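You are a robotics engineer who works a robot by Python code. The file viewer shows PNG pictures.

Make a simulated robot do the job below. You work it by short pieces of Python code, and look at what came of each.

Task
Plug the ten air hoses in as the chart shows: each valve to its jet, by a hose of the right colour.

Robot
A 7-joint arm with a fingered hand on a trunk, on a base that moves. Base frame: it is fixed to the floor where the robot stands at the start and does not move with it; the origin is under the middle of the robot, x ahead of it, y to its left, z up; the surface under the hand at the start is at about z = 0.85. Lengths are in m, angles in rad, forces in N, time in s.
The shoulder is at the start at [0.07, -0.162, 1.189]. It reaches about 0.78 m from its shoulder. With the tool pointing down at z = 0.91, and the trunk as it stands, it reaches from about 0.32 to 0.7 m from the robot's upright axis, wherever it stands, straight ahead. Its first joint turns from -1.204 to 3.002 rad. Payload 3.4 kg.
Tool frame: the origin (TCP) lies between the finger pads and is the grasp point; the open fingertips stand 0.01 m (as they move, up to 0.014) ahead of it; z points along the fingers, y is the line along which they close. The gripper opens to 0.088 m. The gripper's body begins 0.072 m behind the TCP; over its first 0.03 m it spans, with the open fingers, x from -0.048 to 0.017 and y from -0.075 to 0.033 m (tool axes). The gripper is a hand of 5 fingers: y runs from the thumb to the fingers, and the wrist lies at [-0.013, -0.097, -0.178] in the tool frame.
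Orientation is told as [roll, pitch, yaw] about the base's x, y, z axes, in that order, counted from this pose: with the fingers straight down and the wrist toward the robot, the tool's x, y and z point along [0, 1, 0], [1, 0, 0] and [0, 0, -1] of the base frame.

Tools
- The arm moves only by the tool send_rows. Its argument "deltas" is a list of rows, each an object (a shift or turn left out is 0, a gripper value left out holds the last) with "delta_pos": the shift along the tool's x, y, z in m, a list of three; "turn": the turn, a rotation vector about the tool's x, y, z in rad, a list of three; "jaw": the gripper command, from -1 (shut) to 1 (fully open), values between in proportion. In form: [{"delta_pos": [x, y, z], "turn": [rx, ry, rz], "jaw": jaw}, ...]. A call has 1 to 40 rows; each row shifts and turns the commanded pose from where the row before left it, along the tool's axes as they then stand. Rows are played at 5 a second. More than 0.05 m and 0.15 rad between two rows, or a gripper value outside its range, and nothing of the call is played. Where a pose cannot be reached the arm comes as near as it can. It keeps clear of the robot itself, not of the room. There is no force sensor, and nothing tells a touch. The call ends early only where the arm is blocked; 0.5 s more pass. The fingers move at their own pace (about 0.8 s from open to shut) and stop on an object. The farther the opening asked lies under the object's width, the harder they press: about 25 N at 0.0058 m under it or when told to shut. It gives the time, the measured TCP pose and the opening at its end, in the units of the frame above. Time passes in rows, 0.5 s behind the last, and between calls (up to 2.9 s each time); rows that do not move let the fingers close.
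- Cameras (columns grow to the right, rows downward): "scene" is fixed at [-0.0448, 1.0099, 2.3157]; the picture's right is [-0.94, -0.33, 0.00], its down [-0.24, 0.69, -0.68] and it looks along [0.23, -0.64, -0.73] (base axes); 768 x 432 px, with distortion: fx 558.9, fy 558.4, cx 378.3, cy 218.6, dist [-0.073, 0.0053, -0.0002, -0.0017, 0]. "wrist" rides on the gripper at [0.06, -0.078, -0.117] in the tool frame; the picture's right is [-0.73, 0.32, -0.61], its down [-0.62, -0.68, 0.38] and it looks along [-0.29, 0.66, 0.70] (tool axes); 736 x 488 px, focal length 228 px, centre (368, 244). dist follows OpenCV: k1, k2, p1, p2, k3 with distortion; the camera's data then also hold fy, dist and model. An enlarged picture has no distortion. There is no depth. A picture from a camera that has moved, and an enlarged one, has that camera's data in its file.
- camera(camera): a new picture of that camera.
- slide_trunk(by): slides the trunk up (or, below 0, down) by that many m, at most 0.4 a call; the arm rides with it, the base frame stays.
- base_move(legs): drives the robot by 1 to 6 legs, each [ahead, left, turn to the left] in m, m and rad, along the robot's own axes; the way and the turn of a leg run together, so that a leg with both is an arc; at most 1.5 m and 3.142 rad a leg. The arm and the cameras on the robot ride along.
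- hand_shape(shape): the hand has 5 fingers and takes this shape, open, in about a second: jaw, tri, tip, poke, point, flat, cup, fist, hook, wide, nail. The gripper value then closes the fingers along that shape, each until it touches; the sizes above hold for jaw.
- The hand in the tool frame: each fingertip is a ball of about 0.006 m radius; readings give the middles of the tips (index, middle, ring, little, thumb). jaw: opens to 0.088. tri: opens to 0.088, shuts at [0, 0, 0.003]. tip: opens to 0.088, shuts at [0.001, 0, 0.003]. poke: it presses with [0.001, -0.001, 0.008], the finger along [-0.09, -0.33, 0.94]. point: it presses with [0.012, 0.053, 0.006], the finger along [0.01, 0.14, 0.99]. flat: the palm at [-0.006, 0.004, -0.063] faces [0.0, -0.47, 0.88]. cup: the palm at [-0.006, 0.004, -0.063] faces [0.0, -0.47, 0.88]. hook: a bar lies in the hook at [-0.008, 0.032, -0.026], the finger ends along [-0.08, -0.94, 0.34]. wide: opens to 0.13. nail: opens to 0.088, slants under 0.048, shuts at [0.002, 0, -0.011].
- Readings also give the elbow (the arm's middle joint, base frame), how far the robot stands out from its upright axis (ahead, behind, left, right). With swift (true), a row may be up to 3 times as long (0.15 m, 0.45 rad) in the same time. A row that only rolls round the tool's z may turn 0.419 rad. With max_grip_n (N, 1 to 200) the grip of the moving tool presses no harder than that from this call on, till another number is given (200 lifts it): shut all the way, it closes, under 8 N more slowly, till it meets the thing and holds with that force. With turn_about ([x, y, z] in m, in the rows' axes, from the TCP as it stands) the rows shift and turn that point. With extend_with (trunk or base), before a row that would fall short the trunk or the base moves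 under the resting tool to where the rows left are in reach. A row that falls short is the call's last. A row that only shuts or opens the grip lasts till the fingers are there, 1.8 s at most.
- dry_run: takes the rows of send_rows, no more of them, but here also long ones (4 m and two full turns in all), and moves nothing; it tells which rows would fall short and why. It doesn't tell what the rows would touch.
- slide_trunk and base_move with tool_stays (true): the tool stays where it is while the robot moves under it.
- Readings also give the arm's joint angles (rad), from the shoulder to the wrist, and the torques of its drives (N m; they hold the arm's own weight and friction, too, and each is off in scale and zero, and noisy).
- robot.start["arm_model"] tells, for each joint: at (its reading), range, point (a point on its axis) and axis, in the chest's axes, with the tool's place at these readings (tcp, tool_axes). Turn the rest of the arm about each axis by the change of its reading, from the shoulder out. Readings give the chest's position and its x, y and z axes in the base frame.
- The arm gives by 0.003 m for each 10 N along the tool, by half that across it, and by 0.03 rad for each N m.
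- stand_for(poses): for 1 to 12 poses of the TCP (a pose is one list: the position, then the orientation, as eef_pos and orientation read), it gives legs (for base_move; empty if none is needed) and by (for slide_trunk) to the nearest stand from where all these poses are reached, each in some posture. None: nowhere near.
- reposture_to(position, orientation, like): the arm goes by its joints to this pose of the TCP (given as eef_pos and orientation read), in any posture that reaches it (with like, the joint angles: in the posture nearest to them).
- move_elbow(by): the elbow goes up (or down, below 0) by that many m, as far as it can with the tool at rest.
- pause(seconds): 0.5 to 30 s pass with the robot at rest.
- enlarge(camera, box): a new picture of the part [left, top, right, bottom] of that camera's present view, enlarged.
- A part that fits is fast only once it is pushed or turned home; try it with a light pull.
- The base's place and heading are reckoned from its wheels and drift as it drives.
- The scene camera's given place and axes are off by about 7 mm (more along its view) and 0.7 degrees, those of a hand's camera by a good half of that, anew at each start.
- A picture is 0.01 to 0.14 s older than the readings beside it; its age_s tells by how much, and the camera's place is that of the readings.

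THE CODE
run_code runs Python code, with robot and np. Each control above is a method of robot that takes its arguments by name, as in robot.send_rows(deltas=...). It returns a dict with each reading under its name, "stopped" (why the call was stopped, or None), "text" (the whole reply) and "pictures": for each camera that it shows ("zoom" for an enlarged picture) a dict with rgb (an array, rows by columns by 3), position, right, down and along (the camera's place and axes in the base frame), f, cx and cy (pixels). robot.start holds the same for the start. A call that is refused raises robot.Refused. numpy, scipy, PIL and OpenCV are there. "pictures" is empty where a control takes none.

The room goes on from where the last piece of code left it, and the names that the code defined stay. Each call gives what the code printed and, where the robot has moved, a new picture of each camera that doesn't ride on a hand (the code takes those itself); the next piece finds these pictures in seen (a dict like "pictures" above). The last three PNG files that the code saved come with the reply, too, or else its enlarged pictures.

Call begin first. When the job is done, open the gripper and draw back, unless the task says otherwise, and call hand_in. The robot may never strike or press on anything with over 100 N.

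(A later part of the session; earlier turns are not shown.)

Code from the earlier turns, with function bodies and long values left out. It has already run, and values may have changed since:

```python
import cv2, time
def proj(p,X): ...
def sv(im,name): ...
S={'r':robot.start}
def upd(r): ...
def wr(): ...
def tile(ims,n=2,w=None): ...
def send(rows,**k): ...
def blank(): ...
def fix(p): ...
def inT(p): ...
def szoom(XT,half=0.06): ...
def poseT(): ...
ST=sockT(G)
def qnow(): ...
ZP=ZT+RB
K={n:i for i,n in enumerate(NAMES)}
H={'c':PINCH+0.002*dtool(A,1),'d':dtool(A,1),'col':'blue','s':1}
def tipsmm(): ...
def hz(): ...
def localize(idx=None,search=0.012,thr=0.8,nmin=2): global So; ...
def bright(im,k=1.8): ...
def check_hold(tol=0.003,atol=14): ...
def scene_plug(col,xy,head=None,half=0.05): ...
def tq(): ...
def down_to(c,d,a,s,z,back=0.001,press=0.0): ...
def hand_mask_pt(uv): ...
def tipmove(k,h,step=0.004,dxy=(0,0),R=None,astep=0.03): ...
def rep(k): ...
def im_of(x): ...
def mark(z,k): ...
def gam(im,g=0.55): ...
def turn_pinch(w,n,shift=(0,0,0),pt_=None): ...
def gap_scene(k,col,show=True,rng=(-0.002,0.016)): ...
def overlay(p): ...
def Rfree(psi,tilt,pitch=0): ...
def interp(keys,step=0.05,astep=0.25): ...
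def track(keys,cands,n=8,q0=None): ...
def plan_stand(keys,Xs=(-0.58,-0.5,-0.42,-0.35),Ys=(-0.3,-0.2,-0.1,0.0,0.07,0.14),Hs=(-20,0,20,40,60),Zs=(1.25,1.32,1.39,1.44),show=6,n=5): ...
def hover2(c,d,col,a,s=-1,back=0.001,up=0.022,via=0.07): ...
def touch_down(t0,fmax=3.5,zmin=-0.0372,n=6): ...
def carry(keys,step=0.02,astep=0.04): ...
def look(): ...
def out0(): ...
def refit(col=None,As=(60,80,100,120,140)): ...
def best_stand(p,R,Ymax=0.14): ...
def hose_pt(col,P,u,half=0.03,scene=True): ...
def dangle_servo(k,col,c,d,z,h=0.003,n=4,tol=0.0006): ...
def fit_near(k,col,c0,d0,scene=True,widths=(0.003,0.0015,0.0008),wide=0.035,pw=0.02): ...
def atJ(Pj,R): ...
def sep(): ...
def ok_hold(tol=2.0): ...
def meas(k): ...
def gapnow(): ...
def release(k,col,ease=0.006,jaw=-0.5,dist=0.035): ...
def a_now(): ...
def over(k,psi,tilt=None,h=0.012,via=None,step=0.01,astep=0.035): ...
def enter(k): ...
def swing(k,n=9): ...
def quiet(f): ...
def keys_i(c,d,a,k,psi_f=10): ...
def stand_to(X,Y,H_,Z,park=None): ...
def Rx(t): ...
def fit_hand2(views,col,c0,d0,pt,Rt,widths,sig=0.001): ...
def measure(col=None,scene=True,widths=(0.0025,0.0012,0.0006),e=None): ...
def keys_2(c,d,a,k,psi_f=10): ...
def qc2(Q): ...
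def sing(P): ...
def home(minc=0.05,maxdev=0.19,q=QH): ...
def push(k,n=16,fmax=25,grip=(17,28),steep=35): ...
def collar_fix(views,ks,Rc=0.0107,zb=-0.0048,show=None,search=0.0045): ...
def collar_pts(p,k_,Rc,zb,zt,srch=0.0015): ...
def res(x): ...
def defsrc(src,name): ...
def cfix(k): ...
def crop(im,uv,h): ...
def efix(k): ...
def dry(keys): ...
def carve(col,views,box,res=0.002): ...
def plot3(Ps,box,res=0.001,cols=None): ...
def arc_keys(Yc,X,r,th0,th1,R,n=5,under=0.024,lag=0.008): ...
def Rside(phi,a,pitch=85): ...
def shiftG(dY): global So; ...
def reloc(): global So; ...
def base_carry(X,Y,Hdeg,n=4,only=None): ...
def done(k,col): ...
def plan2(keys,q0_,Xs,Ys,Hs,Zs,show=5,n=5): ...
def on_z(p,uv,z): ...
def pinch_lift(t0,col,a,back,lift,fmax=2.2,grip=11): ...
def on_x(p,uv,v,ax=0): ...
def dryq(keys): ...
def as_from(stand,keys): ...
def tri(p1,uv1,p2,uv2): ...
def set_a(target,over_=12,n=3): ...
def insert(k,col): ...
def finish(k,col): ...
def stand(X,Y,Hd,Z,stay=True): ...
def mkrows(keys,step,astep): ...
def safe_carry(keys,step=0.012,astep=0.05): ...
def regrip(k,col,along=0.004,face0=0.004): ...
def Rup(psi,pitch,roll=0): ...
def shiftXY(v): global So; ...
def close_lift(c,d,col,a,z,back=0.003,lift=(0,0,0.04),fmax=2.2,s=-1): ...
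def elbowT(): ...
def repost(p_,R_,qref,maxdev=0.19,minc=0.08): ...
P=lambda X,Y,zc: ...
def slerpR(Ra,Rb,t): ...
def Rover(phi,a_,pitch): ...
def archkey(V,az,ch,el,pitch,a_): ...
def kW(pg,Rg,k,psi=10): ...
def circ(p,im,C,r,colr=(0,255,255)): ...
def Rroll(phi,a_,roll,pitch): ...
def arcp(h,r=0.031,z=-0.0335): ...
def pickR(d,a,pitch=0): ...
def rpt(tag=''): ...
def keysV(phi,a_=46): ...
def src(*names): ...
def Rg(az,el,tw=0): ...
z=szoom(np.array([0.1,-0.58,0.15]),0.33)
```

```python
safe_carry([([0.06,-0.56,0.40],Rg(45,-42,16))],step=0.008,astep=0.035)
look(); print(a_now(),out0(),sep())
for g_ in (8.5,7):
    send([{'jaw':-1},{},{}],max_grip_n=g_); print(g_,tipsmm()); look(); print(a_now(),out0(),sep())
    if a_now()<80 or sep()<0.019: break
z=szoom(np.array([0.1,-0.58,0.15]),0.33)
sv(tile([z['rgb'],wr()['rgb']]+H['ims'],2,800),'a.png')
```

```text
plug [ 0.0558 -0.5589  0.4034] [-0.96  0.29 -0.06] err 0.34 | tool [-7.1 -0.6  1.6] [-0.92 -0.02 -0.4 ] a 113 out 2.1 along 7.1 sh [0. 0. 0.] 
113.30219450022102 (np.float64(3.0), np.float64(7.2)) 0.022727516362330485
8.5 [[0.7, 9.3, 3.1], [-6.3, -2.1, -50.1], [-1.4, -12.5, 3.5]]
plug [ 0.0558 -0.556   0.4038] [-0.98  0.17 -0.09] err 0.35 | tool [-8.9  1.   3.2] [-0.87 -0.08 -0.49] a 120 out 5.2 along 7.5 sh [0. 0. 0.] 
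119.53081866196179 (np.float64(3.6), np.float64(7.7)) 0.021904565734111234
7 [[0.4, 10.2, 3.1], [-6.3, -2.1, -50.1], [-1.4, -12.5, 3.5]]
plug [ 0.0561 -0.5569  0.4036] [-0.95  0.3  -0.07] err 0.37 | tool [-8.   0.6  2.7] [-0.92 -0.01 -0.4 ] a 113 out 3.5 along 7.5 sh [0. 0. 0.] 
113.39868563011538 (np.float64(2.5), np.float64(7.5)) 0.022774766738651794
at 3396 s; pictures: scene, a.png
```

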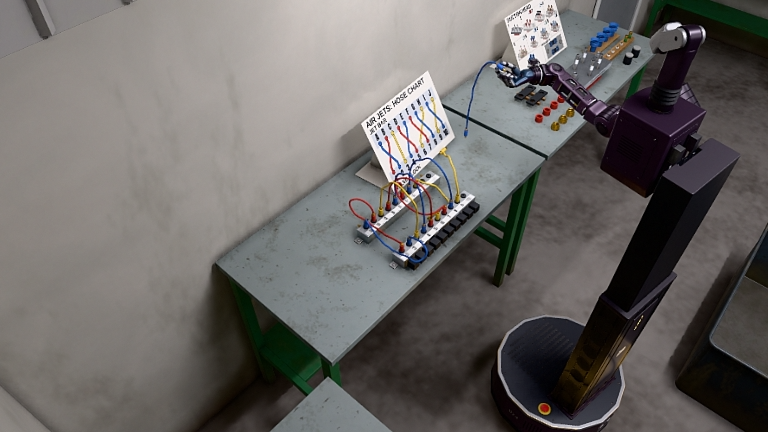

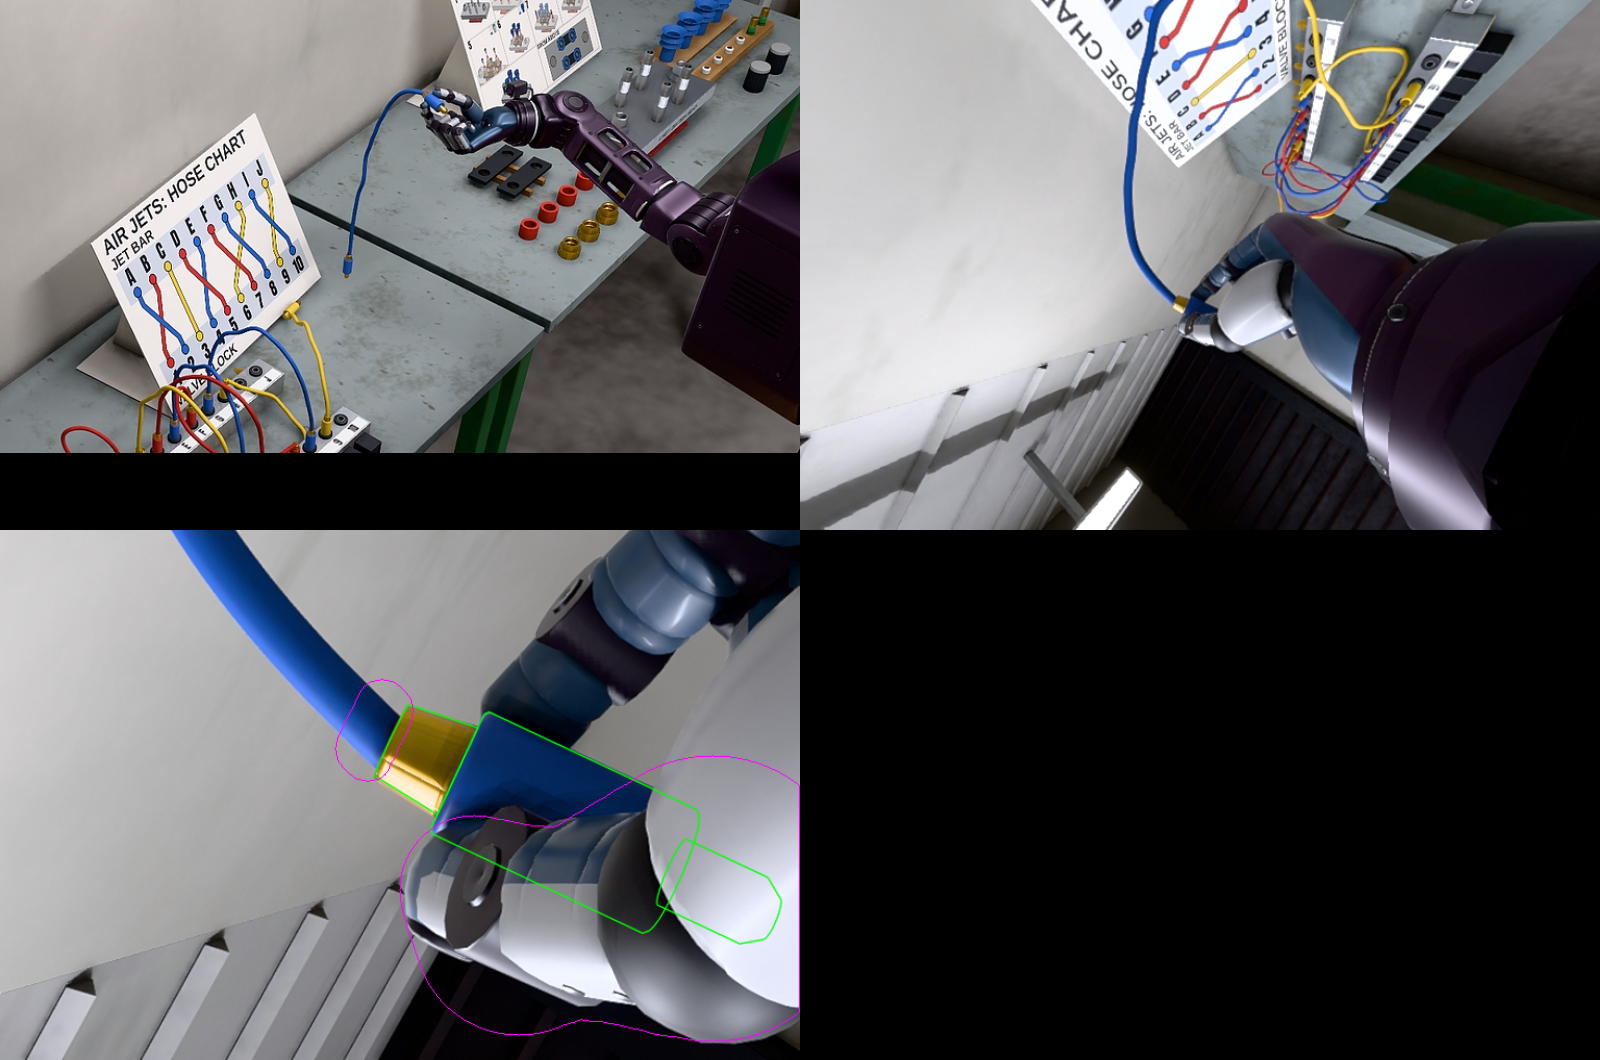

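```python
send([{'jaw':-1},{}],max_grip_n=12); look(); print(a_now(),out0(),sep())
for hd_ in (180,200,220,240):
    P=np.array([-0.02,-0.68,ZP])
    keys=[([0.03,-0.56,0.3],Rroll(hd_-10,113,-45,90)),(P+[0,0,0.08],Rroll(hd_,113,0,90)),(P,Rroll(hd_,113,0,90)),(P,Rroll(hd_,80,0,90)),(P,Rroll(hd_,45,0,90)),(P+[0,0.03,0.1],Rroll(hd_,45,0,90))]
    print(hd_); b,Q=plan2(keys,qnow(),(-0.62,-0.55,-0.48,-0.41),(-0.5,-0.42,-0.35,-0.25),(-30,-10,10),(1.33,1.39,1.44),show=2)
blank()
```

```text
plug [ 0.056  -0.5589  0.4028] [-0.95  0.31 -0.11] err 0.34 | tool [-6.8 -0.   1.1] [-0.91  0.03 -0.42] a 115 out 1.7 along 7.1 sh [0. 0. 0.] 
114.57336579358147 (np.float64(1.8), np.float64(7.1)) 0.021664256276179898
180
[-0.41 -0.25] -30 1.33 score 28.17 worst 20.00 [ 1.58  0.68 -1.42  1.76  1.47 -1.41  2.57] [ 1.36 -0.08 -2.41  0.61  1.5  -1.41  1.53]
[-0.41 -0.25] -10 1.39 score 28.25 worst 20.00 [ 1.08  1.17 -1.02  2.01  1.29 -1.41  2.61] [ 1.01  0.05 -1.9   0.03  1.14 -1.41  1.22]
200
[-0.41 -0.25] -30 1.33 score 25.71 worst 20.00 [ 1.55  0.66 -1.38  1.62  1.57 -1.41  2.09] [ 1.38 -0.06 -2.4   0.79  1.34 -1.41  1.44]
[-0.41 -0.25] -10 1.39 score 25.90 worst 20.00 [ 1.04  1.15 -0.94  1.89  1.41 -1.41  2.14] [ 0.88 -0.4  -1.63  0.03  0.82 -0.93  0.56]
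220
[-0.41 -0.35] 10 1.44 score 24.74 worst 20.00 [ 0.04  1.45 -0.19  2.1   1.42 -1.17  2.03] [ 0.14 -0.11  0.37  1.4  -1.12 -1.41  0.54]
[-0.48 -0.42] 10 1.44 score 25.11 worst 20.00 [ 0.73  1.1  -0.72  1.91  1.27 -1.41  2.12] [ 1.03 -0.4  -1.32  0.03  0.52 -0.78  0.85]
240
[-0.41 -0.35] 10 1.44 score 5.40 worst 3.81 [ 0.25  1.34 -0.31  1.96  1.52 -1.33  1.57] [-0.07  0.05  0.12  1.6  -0.9  -1.35  0.44]
[-0.41 -0.25] 10 1.44 score 11.81 worst 9.31 [-0.16  1.73 -0.24  1.71  2.   -0.96  1.09] [-0.11  0.27  0.21  1.53 -0.68 -1.24  0.43]
at 3397 s; pictures: scene, n.png
```

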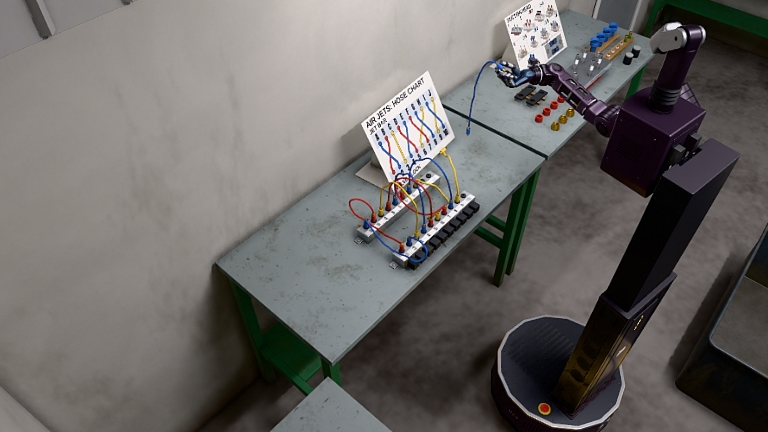

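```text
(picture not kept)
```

```python
for hd_,rl in ((90,-45),(90,-25),(70,-25),(60,0),(40,0)):
    P=np.array([0.07,-0.44,ZP+0.005])
    keys=[([0.05,-0.55,0.25],Rroll(140,113,-80,90)),(P+[0,0,0.08],Rroll(hd_,113,rl,90)),(P,Rroll(hd_,113,rl,90)),(P,Rroll(hd_,80,rl,90)),(P,Rroll(hd_,40,rl,90)),(P+[0,0.03,0.1],Rroll(hd_+10,40,-80,90))]
    print(hd_,rl,[ (R_[:,2].round(2).tolist()) for p_,R_ in keys[2:5:2]]); b,Q=plan2(keys,qnow(),(-0.55,-0.48,-0.41,-0.35),(-0.55,-0.45,-0.35,-0.25),(-10,10,30,50),(1.33,1.39,1.44),show=2)
blank()
```

```text
90 -45 [[0.65, -0.39, -0.65], [0.45, 0.77, -0.45]]
[-0.48 -0.35] 30 1.39 score 31.59 worst 20.00 [-0.53  0.6   0.81  2.22  0.92 -1.26  3.  ] [ 1.29  0.27  2.54  1.46 -0.92 -1.41  0.49]
[-0.55 -0.55] 50 1.33 score 32.01 worst 20.00 [-0.04  0.48  0.76  2.38  0.47 -1.41  3.  ] [ 1.43  0.18  2.39  1.54 -0.72 -1.36  0.84]
90 -25 [[0.39, -0.39, -0.83], [0.27, 0.77, -0.58]]
[-0.48 -0.35] 30 1.33 score 32.57 worst 20.00 [-0.45  0.68  0.93  2.3   1.01 -1.41  3.  ] [ 1.52  0.31  2.54  1.67 -1.07 -1.41  0.41]
[-0.48 -0.35] 50 1.33 score 32.62 worst 20.00 [-1.01  0.42  1.4   2.24  1.23 -1.18  3.  ] [ 1.53  0.87  2.57  1.69 -1.23 -1.4   0.27]
70 -25 [[0.23, -0.5, -0.83], [0.52, 0.63, -0.58]]
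[-0.41 -0.35] 10 1.44 score 33.05 worst 20.00 [-0.34  0.57  0.28  2.27  0.72 -1.19  3.  ] [ 1.15 -0.31  2.47  1.57 -0.38 -1.38  0.59]
[-0.48 -0.45] 50 1.33 score 33.36 worst 20.00 [-0.56  0.44  1.19  2.49  0.88 -1.41  3.  ] [ 1.5   0.34  2.57  1.99 -0.54 -1.41  0.53]
60 0 [[-0.2, -0.34, -0.92], [0.38, 0.66, -0.64]]
[-0.35 -0.25] 50 1.33 score 35.14 worst 20.00 [-1.15 -0.01  1.64  2.15  1.67 -1.2   2.43] [ 2.43  1.54  1.98  2.09 -1.18 -1.27 -0.25]
[-0.48 -0.55] 50 1.33 score 35.67 worst 20.00 [-0.14  0.36  0.79  2.51  0.44 -1.41  3.  ] [ 1.36 -0.31  2.35  1.98 -0.08 -1.25  1.17]
40 0 [[-0.3, -0.25, -0.92], [0.59, 0.49, -0.64]]
[-0.48 -0.55] 50 1.44 score 34.62 worst 20.00 [-0.28  0.08  0.73  2.36  0.34 -1.41  3.  ] [ 1.01 -0.4   2.19  1.53  0.35 -0.69  1.39]
[-0.55 -0.55] 50 1.39 score 35.16 worst 20.00 [-0.1   0.34  0.74  2.24  0.42 -1.41  3.  ] [ 1.07 -0.36  2.02  1.52  0.03 -0.68  1.7 ]
at 3397 s; pictures: n.png
```

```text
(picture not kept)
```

```python
pt,Rt=poseT()
z=szoom(pt,0.04); z2=hz()
sv(tile([bright(z['rgb'],1.5),bright(z2['rgb'],1.6)],2,900),'a.png'); print(S['r']['text'][:1500])
```

```text
time_s: 3396.5
eef_pos: [0.0921, -0.6836, 1.2956]
orientation: [-2.836, 0.8, 0.741]
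grip_width: 0.0082
shape: tip
fingertips: [[0.0019, 0.0089, 0.0028], [-0.0068, -0.0016, -0.049], [-0.0217, -0.0037, -0.0541], [-0.0306, -0.0051, -0.0596], [-0.0014, -0.0125, 0.0035]]
joint angles: [0.651, 0.278, -0.131, 1.206, 1.857, -1.1, 2.028]
joint torques: [12.17, 2.18, 2.74, 4.95, 0.76, 0.26, -0.1]
elbow: [-0.2994, -0.6018, 1.2093]
joints allow a turn about the tool's z of: [0.524, -1.222]
trunk travel left (down, up): [-0.916, 0.024]
robot x, y, heading: [-0.3724, -0.2454, -0.63]
stands out: [0.648, 0.261, 0.261, 0.303]
chest position: [-0.3748, -0.2486, 1.4293]
chest axes: [[0.8076, -0.5898, -0.001], [0.5898, 0.8076, 0.0014], [0.0, -0.0018, 1.0]]
at 3397 s; pictures: a.png
```

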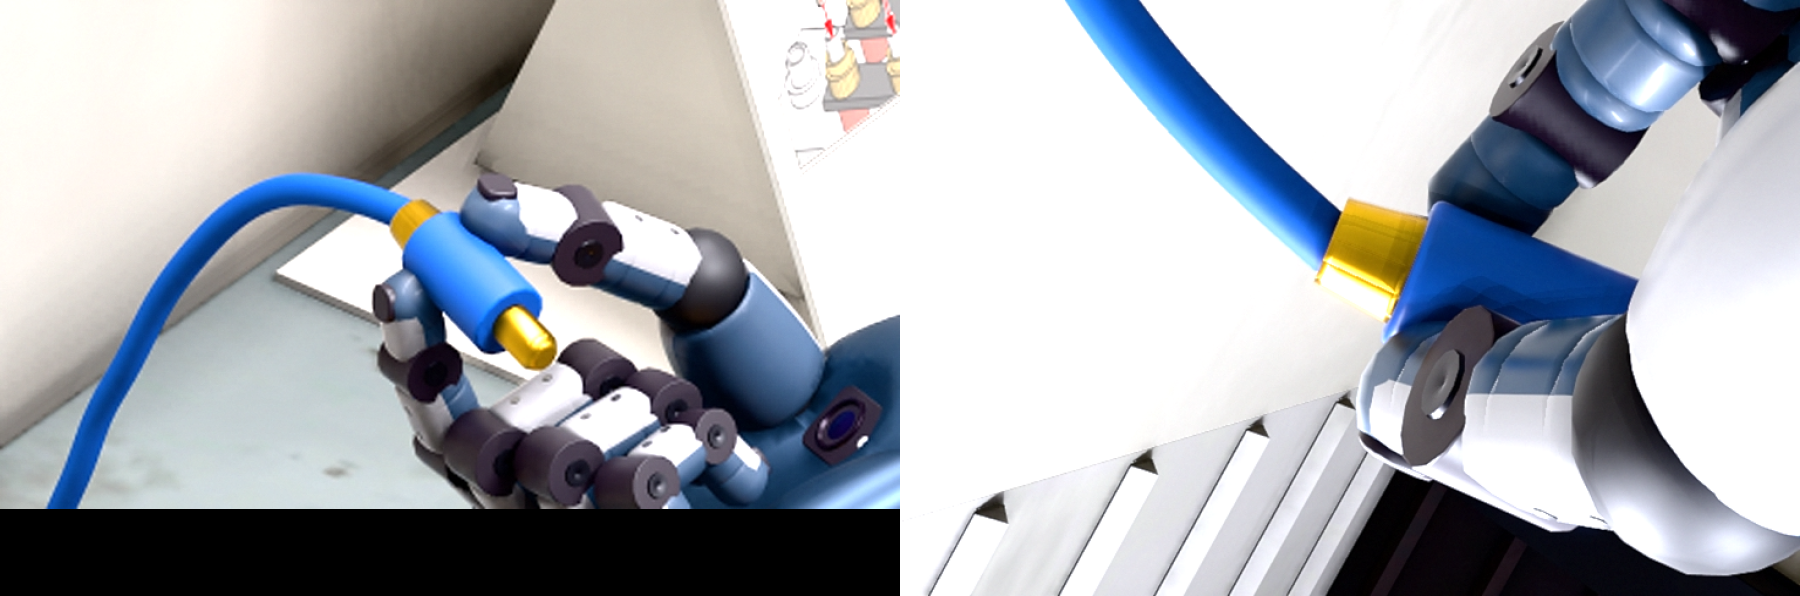

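```python
keys=[([0.03,-0.59,0.41],Rg(45,-25,5)),([-0.04,-0.66,0.40],Rg(42,-18,-3))]
dry(keys); safe_carry(keys,step=0.01,astep=0.035); upd(robot.pause(seconds=1.5)); look(); print(a_now(),out0(),sep()); rpt()
z=szoom(np.array([0.08,-0.66,0.1]),0.28); w_=inT(fix(wr()))
for zz in (0.03,): 
    for v in (z,w_):
        im=v['rgb'].copy()
        for x in (0.0,0.05,0.1,0.15):
            for y in (-0.6,-0.65,-0.7,-0.75):
                u=proj(v,np.array([x,y,zz]))[0]; cv2.circle(im,(int(u[0]),int(u[1])),2,(0,255,0) if (x,y)!=(0.1,-0.7) else (255,0,0),-1)
        v['im']=im
sv(tile([z['im'],w_['im']],2,900),'a.png')
```

```text
2 rows every row is in reach
fingertips at the last pose, as now be
plug [-0.0458 -0.6553  0.402 ] [-0.88  0.45 -0.15] err 0.19 | tool [-5.7 -1.1  0.8] [-0.92 -0.01 -0.38] a 113 out 0.8 along 6.2 sh [0. 0. 0.] 
112.63621524729834 (np.float64(2.6), np.float64(6.3)) 0.02081249624624591
 -10 [ 0.37  0.78 -0.09  1.81  1.6  -1.    2.41] [-0.443 -0.773  0.335] [-0.043 -0.659  0.401] 0.0208
at 3404 s; pictures: scene, a.png
```

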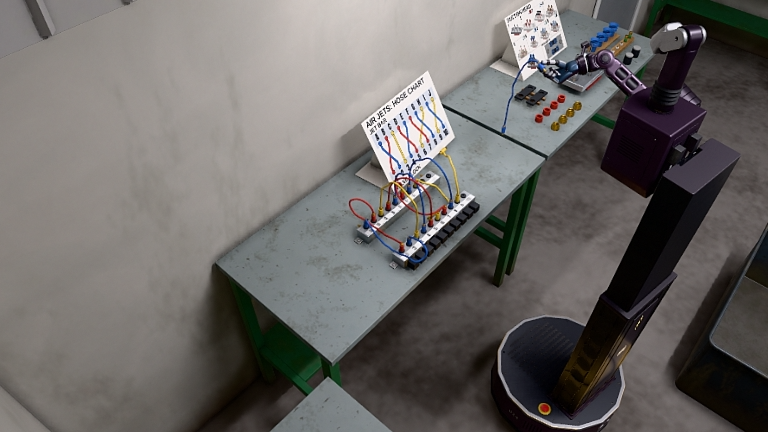

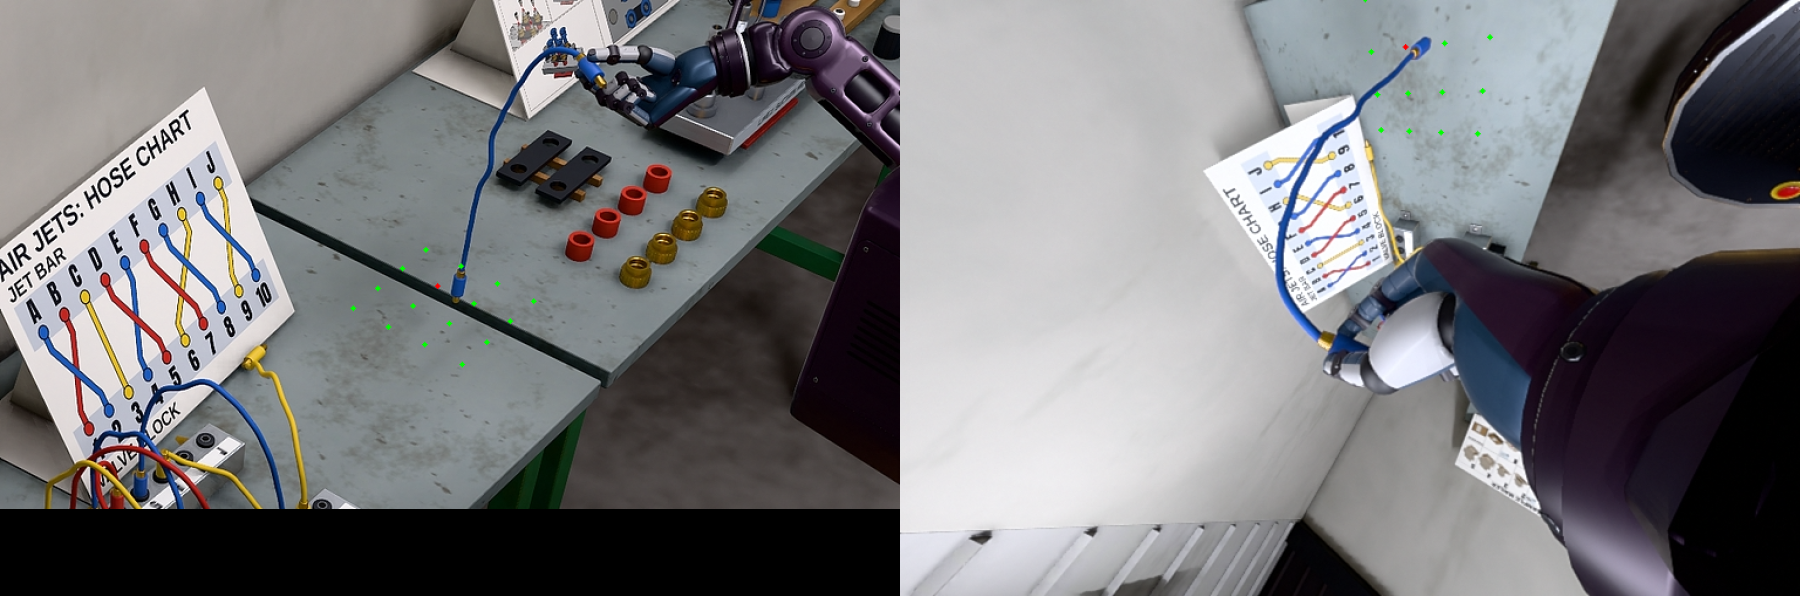

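```python
keys=[([-0.04,-0.65,0.35],Rg(42,-15,-3)),([-0.035,-0.58,0.31],Rg(48,-12,-3)),([-0.025,-0.50,0.235],Rg(60,-8,0)),([-0.015,-0.44,0.16],Rg(70,-5,0)),([-0.01,-0.41,0.11],Rg(75,-3,0))]
dry(keys); safe_carry(keys,step=0.012,astep=0.04); look(); print(a_now(),out0(),sep()); rpt()
z=szoom(np.array([0.08,-0.55,0.03]),0.22)
sv(tile([z['rgb'],wr()['rgb']]+H['ims'],2,800),'a.png')
```

```text
5 rows every row is in reach
fingertips at the last pose, as now be
plug [-0.0089 -0.4103  0.112 ] [-1.   -0.    0.05] err 0.24 | tool [-5.5 -2.6  0.4] [-0.96 -0.06 -0.26] a 105 out -0.4 along 6.3 sh [0. 0. 0.] 
105.36767455756119 (np.float64(3.6), np.float64(6.9)) 0.021705759604307793
 -10 [ 0.67  0.1  -0.58  0.66  1.5  -1.09  1.48] [-0.307 -0.592  0.309] [-0.006 -0.411  0.109] 0.0217
at 3413 s; pictures: scene, a.png
```

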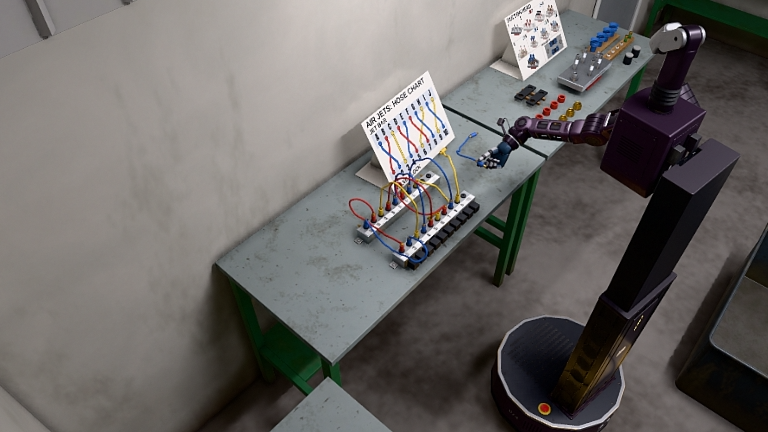

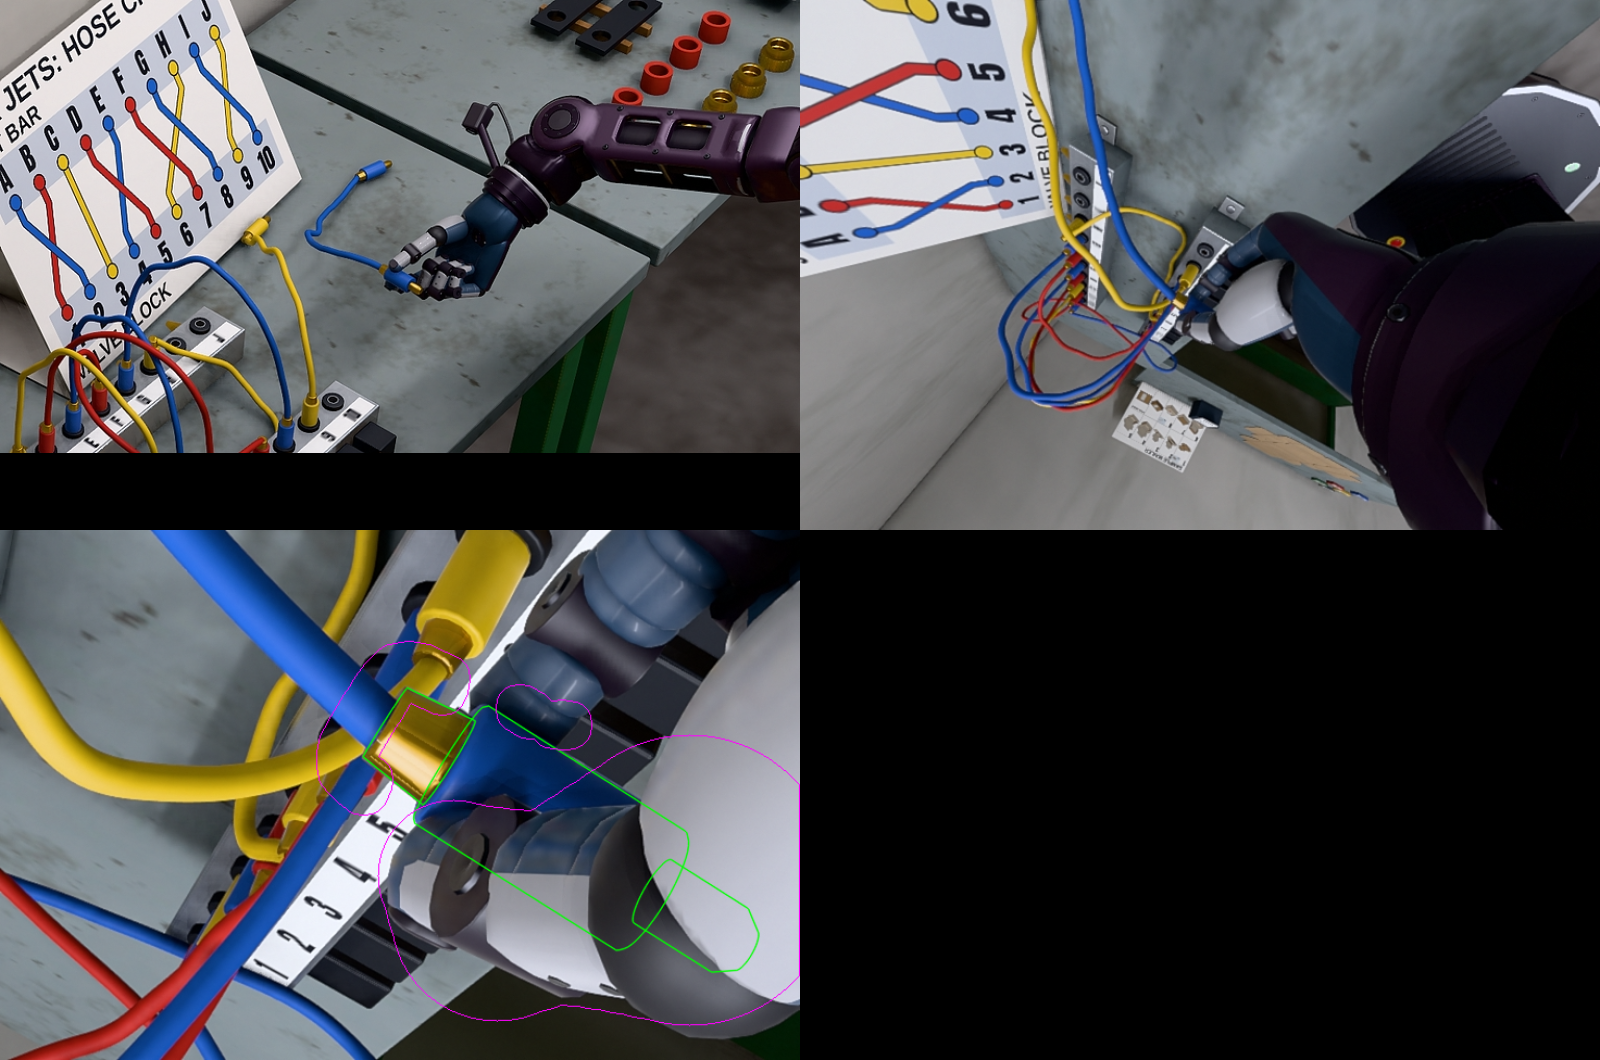

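```python
pt,Rt=poseT(); k=K['10']; col='blue'
for ps in (-30,-45):
    keys=[(pt,Rt),([0.0,-0.39,0.08],Rside(ps,90,80)),([0.0,-0.36,0.06],Rside(ps,90,45)),([0.0,-0.34,0.05],Rside(ps,90,12)),([0.0,-0.34,0.026],Rside(ps,82,5)),([0.0,-0.34,0.026],Rside(ps,65,0)),([0.0,-0.34,0.02],Rside(ps,38,0))]
    print(ps); b,Q=plan2(keys,qnow(),(-0.62,-0.55,-0.48),(-0.45,-0.37,-0.29,-0.21),(-20,-10,0,10,20),(1.25,1.32,1.38,1.43),show=4)
    print(Q.round(2))
blank()
```

```text
-30
[-0.55 -0.29] 20 1.38 score 1.21 worst 0.87 [ 0.05  0.82 -0.11  1.27  1.86 -1.06  1.64] [-0.02  0.02  0.25  1.6   0.1  -0.7   0.82]
[-0.62 -0.37] 20 1.32 score 1.22 worst 0.87 [ 0.4   0.73 -0.26  1.24  1.66 -1.09  1.91] [ 0.29  0.27 -0.25  1.48 -0.08 -0.89  1.44]
[-0.62 -0.37] 10 1.32 score 1.42 worst 1.05 [ 0.61  0.54 -0.4   1.11  1.56 -1.15  1.88] [ 0.41  0.15 -0.42  1.34 -0.1  -0.85  1.43]
[-0.55 -0.29] 20 1.32 score 1.50 worst 1.04 [-0.01  0.92 -0.04  1.48  1.86 -1.05  1.83] [-0.04  0.35 -0.05  1.82  0.03 -0.91  1.32]
[[ 0.05  0.82 -0.11  1.27  1.86 -1.06  1.64]
 [-0.02  0.85 -0.2   1.4   1.83 -0.75  1.73]
 [-0.03  0.9  -0.38  1.49  1.71 -0.42  1.91]
 [-0.07  0.81 -0.32  1.52  1.42 -0.33  1.94]
 [-0.12  0.67 -0.22  1.52  1.19 -0.28  1.85]
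 [-0.12  0.59 -0.23  1.48  1.05 -0.13  1.75]
 [-0.11  0.56 -0.26  1.42  0.95  0.03  1.66]
 [-0.07  0.55 -0.35  1.34  0.96  0.23  1.51]
 [-0.01  0.54 -0.48  1.23  0.95  0.45  1.4 ]
 [-0.    0.49 -0.41  1.15  0.78  0.41  1.35]
 [-0.06  0.46 -0.29  1.28  0.91  0.21  1.02]
 [-0.11  0.29 -0.01  1.39  0.93 -0.08  0.66]
 [-0.07  0.07  0.25  1.53  0.45 -0.46  0.71]
 [-0.02  0.02  0.25  1.6   0.1  -0.7   0.82]]
-45
[-0.48 -0.21] 10 1.32 score 2.23 worst 1.43 [-0.07  0.96 -0.03  1.53  1.93 -1.15  1.71] [-0.2   0.25 -0.05  2.01 -0.16 -0.97  1.43]
[-0.55 -0.21] 20 1.32 score 2.42 worst 1.71 [-0.05  1.    0.04  1.26  2.03 -1.2   1.6 ] [-0.13  0.33  0.1   1.86 -0.08 -0.95  1.47]
[-0.48 -0.21] 0 1.32 score 2.45 worst 1.79 [ 0.25  0.8  -0.25  1.45  1.77 -1.27  1.77] [-0.06  0.25 -0.27  1.92 -0.18 -0.99  1.44]
[-0.62 -0.29] 10 1.32 score 2.47 worst 1.78 [ 0.62  0.63 -0.33  0.96  1.67 -1.27  1.7 ] [ 0.34  0.22 -0.34  1.44 -0.23 -0.97  1.64]
[[-0.07  0.96 -0.03  1.53  1.93 -1.15  1.71]
 [-0.21  1.03 -0.08  1.69  1.9  -0.8   1.83]
 [-0.29  1.06 -0.13  1.82  1.66 -0.51  2.12]
 [-0.35  0.88 -0.05  1.93  1.08 -0.52  2.57]
 [-0.36  0.69  0.02  1.96  0.82 -0.56  2.48]
 [-0.36  0.52  0.06  1.96  0.64 -0.53  2.3 ]
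 [-0.36  0.37  0.08  1.92  0.52 -0.44  2.09]
 [-0.36  0.31  0.07  1.88  0.38 -0.29  1.99]
 [-0.36  0.25  0.06  1.81  0.26 -0.13  1.9 ]
 [-0.34  0.2   0.05  1.73  0.26  0.05  1.69]
 [-0.32  0.2   0.05  1.67  0.28  0.05  1.49]
 [-0.33  0.16  0.1   1.77  0.3  -0.14  1.31]
 [-0.33  0.14  0.11  1.85  0.12 -0.31  1.35]
 [-0.29  0.17  0.06  1.95 -0.06 -0.64  1.4 ]
 [-0.2   0.25 -0.05  2.01 -0.16 -0.97  1.43]]
at 3413 s; pictures: n.png
```

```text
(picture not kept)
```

```python
stand(-0.55,-0.29,16,1.37); rpt()
p=localize(search=0.02); p=localize()
look(); print(a_now(),out0(),sep())
z=szoom(np.array([0.08,-0.5,0.03]),0.2)
w_=inT(fix(wr())); im=w_['rgb'].copy()
for n_ in ('10','I','J','9'):
    u=proj(w_,ST[K[n_]])[0]; cv2.circle(im,(int(round(u[0])),int(round(u[1]))),2,(255,0,255),-1)
sv(tile([z['rgb'],im],2,900),'a.png')
```

```text
base [-0.5523 -0.2899  0.2875] None
chest 1.370 [ 0.17  0.78 -0.18  1.28  1.78 -1.1   1.7 ] [-0.005 -0.407  0.109]
 16 [ 0.17  0.78 -0.18  1.28  1.78 -1.1   1.7 ] [-0.314 -0.614  0.261] [-0.005 -0.407  0.109] 0.0217
localized ['10', 'I', 'J'] res 0.04 shift [ 0.3  5.6 -0.2] turn [ 0.3 -1.3 -5.9]
localized ['10', 'I', 'J'] res 0.03 shift [ 0.2 -0.1 -0.2] turn [ 0.2 -1.6 -0.5]
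plug [-0.0097 -0.4088  0.1108] [-0.94  0.34  0.03] err 0.34 | tool [-6.2 -1.6  3.9] [-1.   -0.02  0.09] a 85 out 0.8 along 6.6 sh [0. 0. 0.] 
84.87681065335649 (np.float64(3.0), np.float64(7.9)) 0.021705759604307793
at 3425 s; pictures: scene, a.png
```

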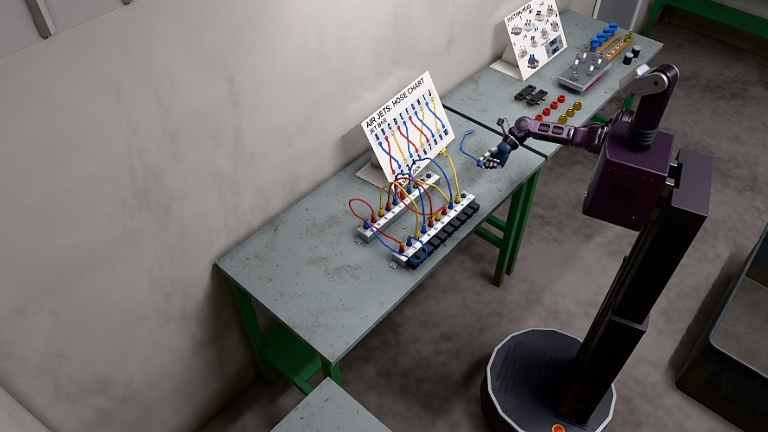

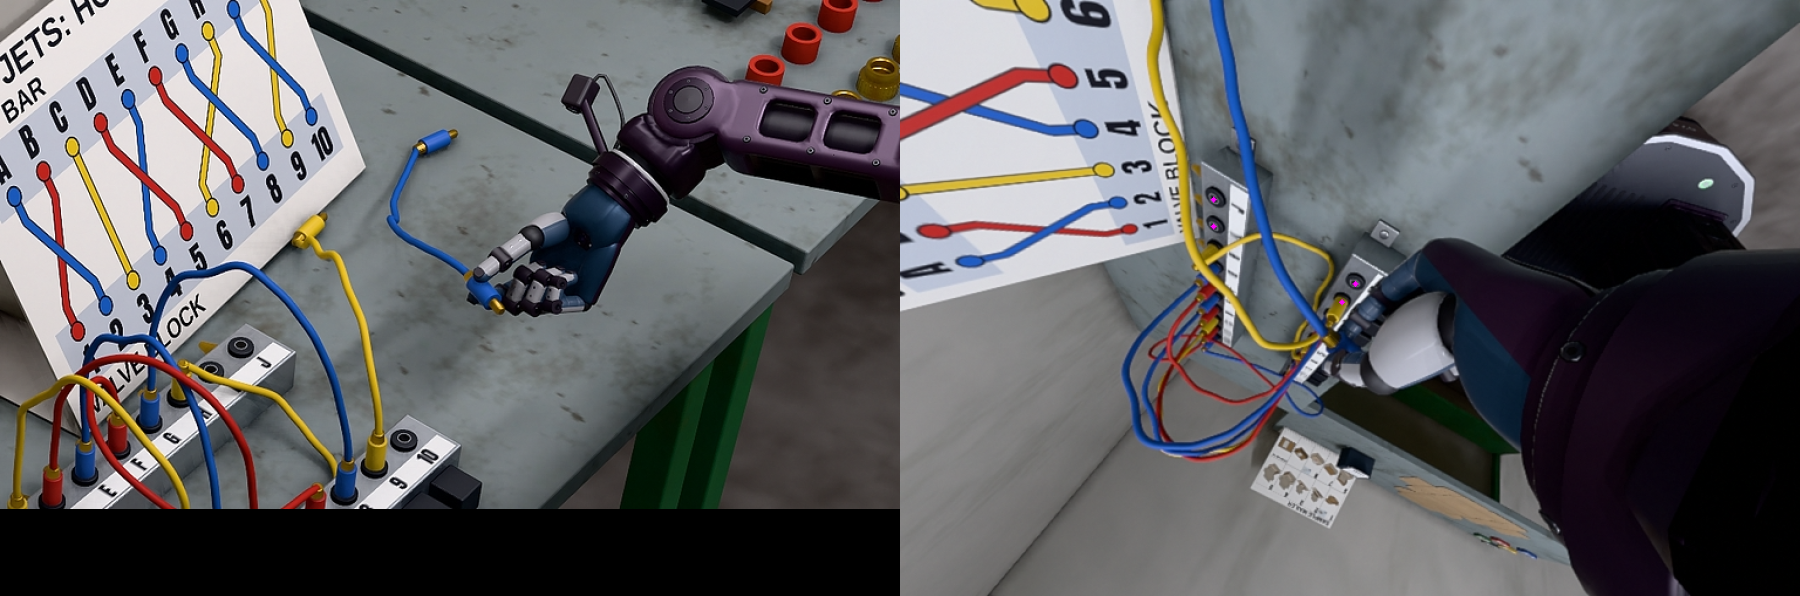

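```python
keys=[([-0.015,-0.385,0.10],Rg(85,-2,0)),([-0.025,-0.37,0.09],Rg(92,0,0))]
dry(keys); safe_carry(keys,step=0.008,astep=0.04); refit(As=(45,60,75,90)); measure(); print(a_now(),out0(),sep()); rpt()
z=szoom(np.array([0.08,-0.5,0.03]),0.2)
sv(tile([z['rgb'],wr()['rgb']]+H['ims'],2,800),'a.png')
```

```text
2 rows every row is in reach
fingertips at the last pose, as now be
plug [-0.0303 -0.3651  0.0918] [-0.98  0.19 -0.  ] err 0.32 | tool [-5.6 -1.9  4.3] [-0.97 -0.    0.22] a 77 out 0.5 along 6.2 sh [0. 0. 0.] 
(np.float64(2.8), np.float64(8.0))
plug [-0.031  -0.3631  0.0909] [-0.98  0.21 -0.01] err 0.34 | tool [-5.8 -1.3  5.2] [-0.97  0.01  0.24] a 76 out 1.2 along 6.6 sh [ 0.4 -1.1  0.3] 
76.13865075310136 (np.float64(2.7), np.float64(7.9)) 0.021705759604307793
 16 [ 0.38  0.76 -0.45  1.15  1.82 -1.23  1.53] [-0.279 -0.596  0.267] [-0.025 -0.369  0.09 ] 0.0217
at 3428 s; pictures: scene, a.png
```

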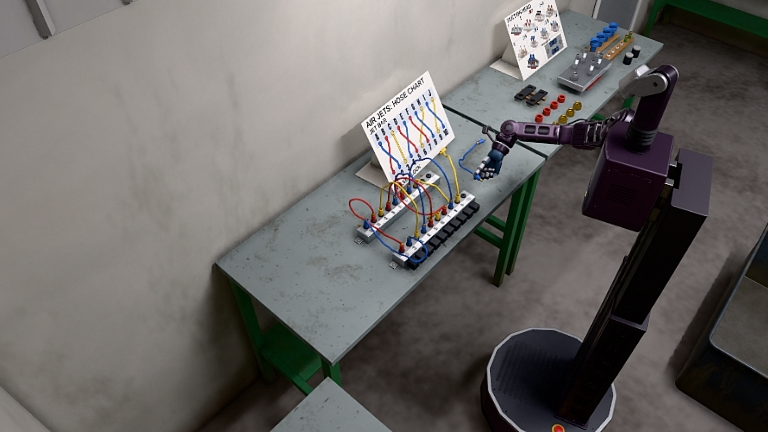

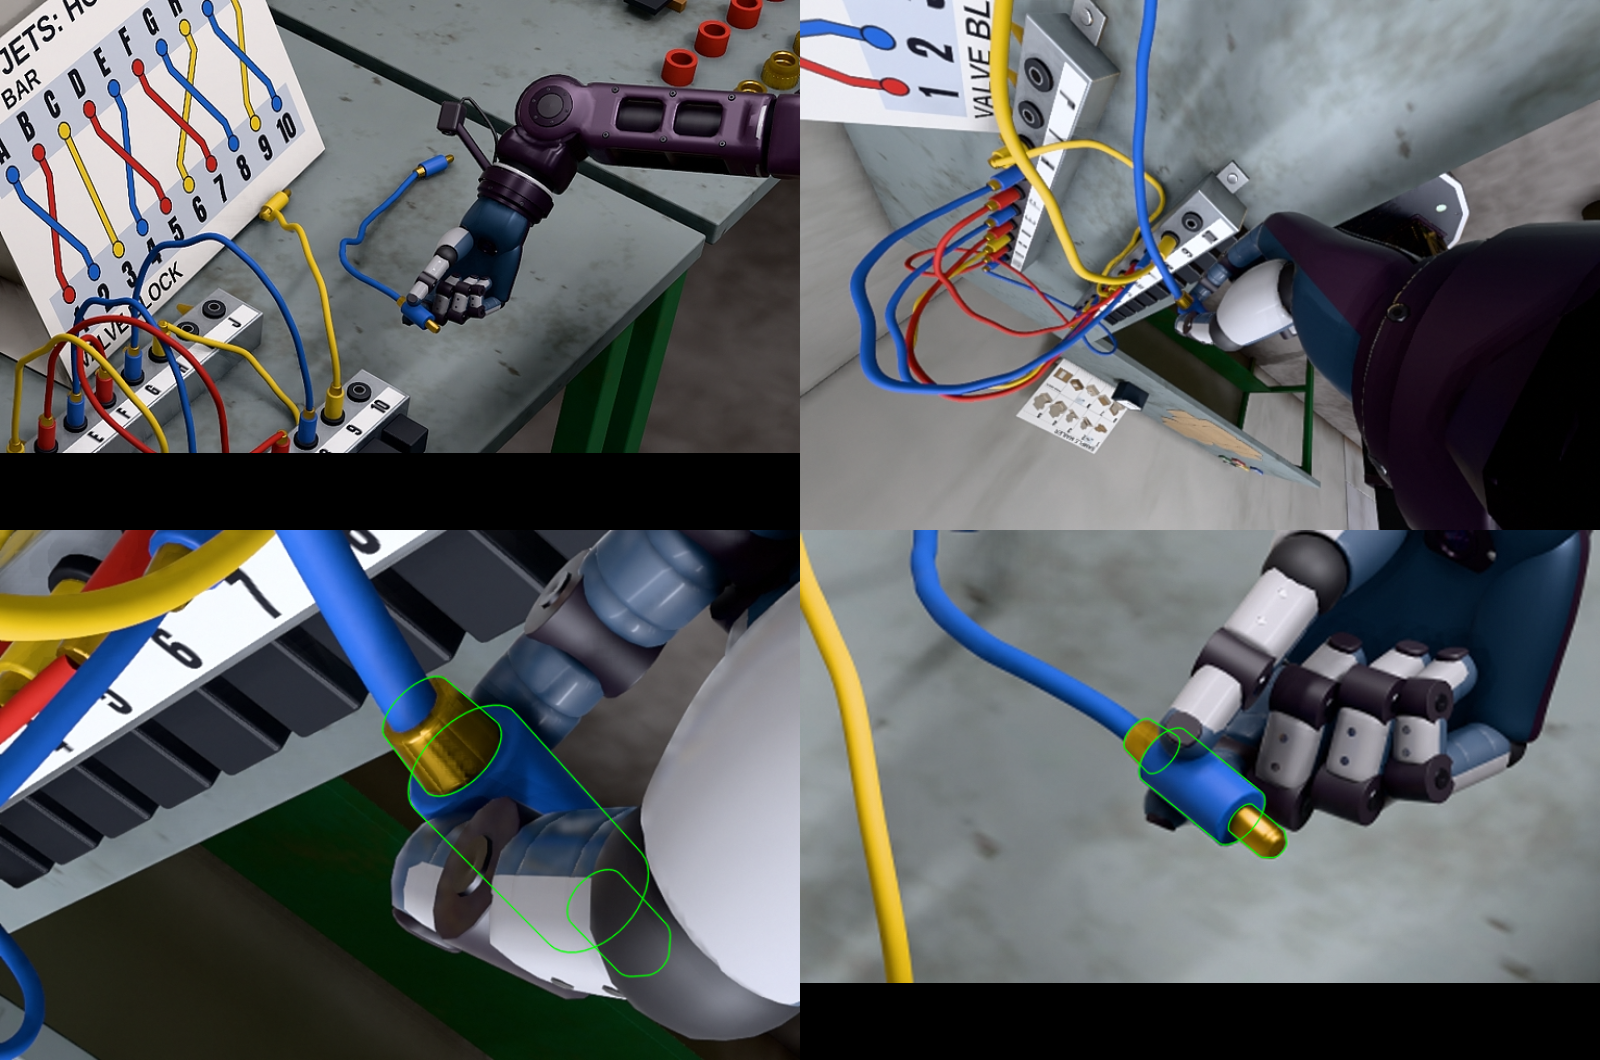

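```python
send([{'jaw':-1}],max_grip_n=16)
ims=[]
for p_,R_ in [([-0.02,-0.375,0.08],Rside(-22,76,68)),([-0.012,-0.37,0.07],Rside(-32,74,45)),([-0.005,-0.36,0.06],Rside(-36,70,27))]:
    safe_carry([(p_,R_)],step=0.008,astep=0.06); quiet(lambda: refit(As=a_now()+np.array([-20,0,20]))); measure(); print(a_now(),out0(),sep())
    ims.append(szoom(np.array([0.06,-0.45,0.03]),0.18)['rgb'])
    if a_now()>100 or a_now()<40: break
rpt()
sv(tile(ims+[wr()['rgb']]+H['ims'],2,800),'a.png')
```

```text
plug [-0.0183 -0.3734  0.0815] [-0.84  0.37 -0.39] err 0.65 | tool [ 5.7 -0.1  3.9] [-0.96  0.03  0.28] a 74 out 2.8 along -4.8 sh [ 5.8 -2.2 -0.3] 
74.03017952715186 (np.float64(2.9), np.float64(-4.7)) 0.020744396833844075
plug [-0.0164 -0.3632  0.0652] [-0.45  0.54 -0.71] err 0.31 | tool [-6.5 -0.4  8. ] [-0.88  0.03  0.48] a 62 out 1.6 along 8.6 sh [ 0.2  0.3 -0.6] 
61.568877237378075 (np.float64(2.0), np.float64(9.1)) 0.021140955512937442
plug [-0.0058 -0.3526  0.0531] [-0.21  0.47 -0.86] err 0.32 | tool [-5.9 -0.7  8.9] [-0.82 -0.01  0.58] a 55 out 1.7 along 8.8 sh [0.5 0.2 0. ] 
54.78882288879623 (np.float64(2.2), np.float64(9.8)) 0.021140955512937442
 16 [-0.07  0.5  -0.18  1.64  0.41 -0.46  1.86] [-0.391 -0.565  0.198] [-0.006 -0.358  0.06 ] 0.0211
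at 3446 s; pictures: scene, a.png
```

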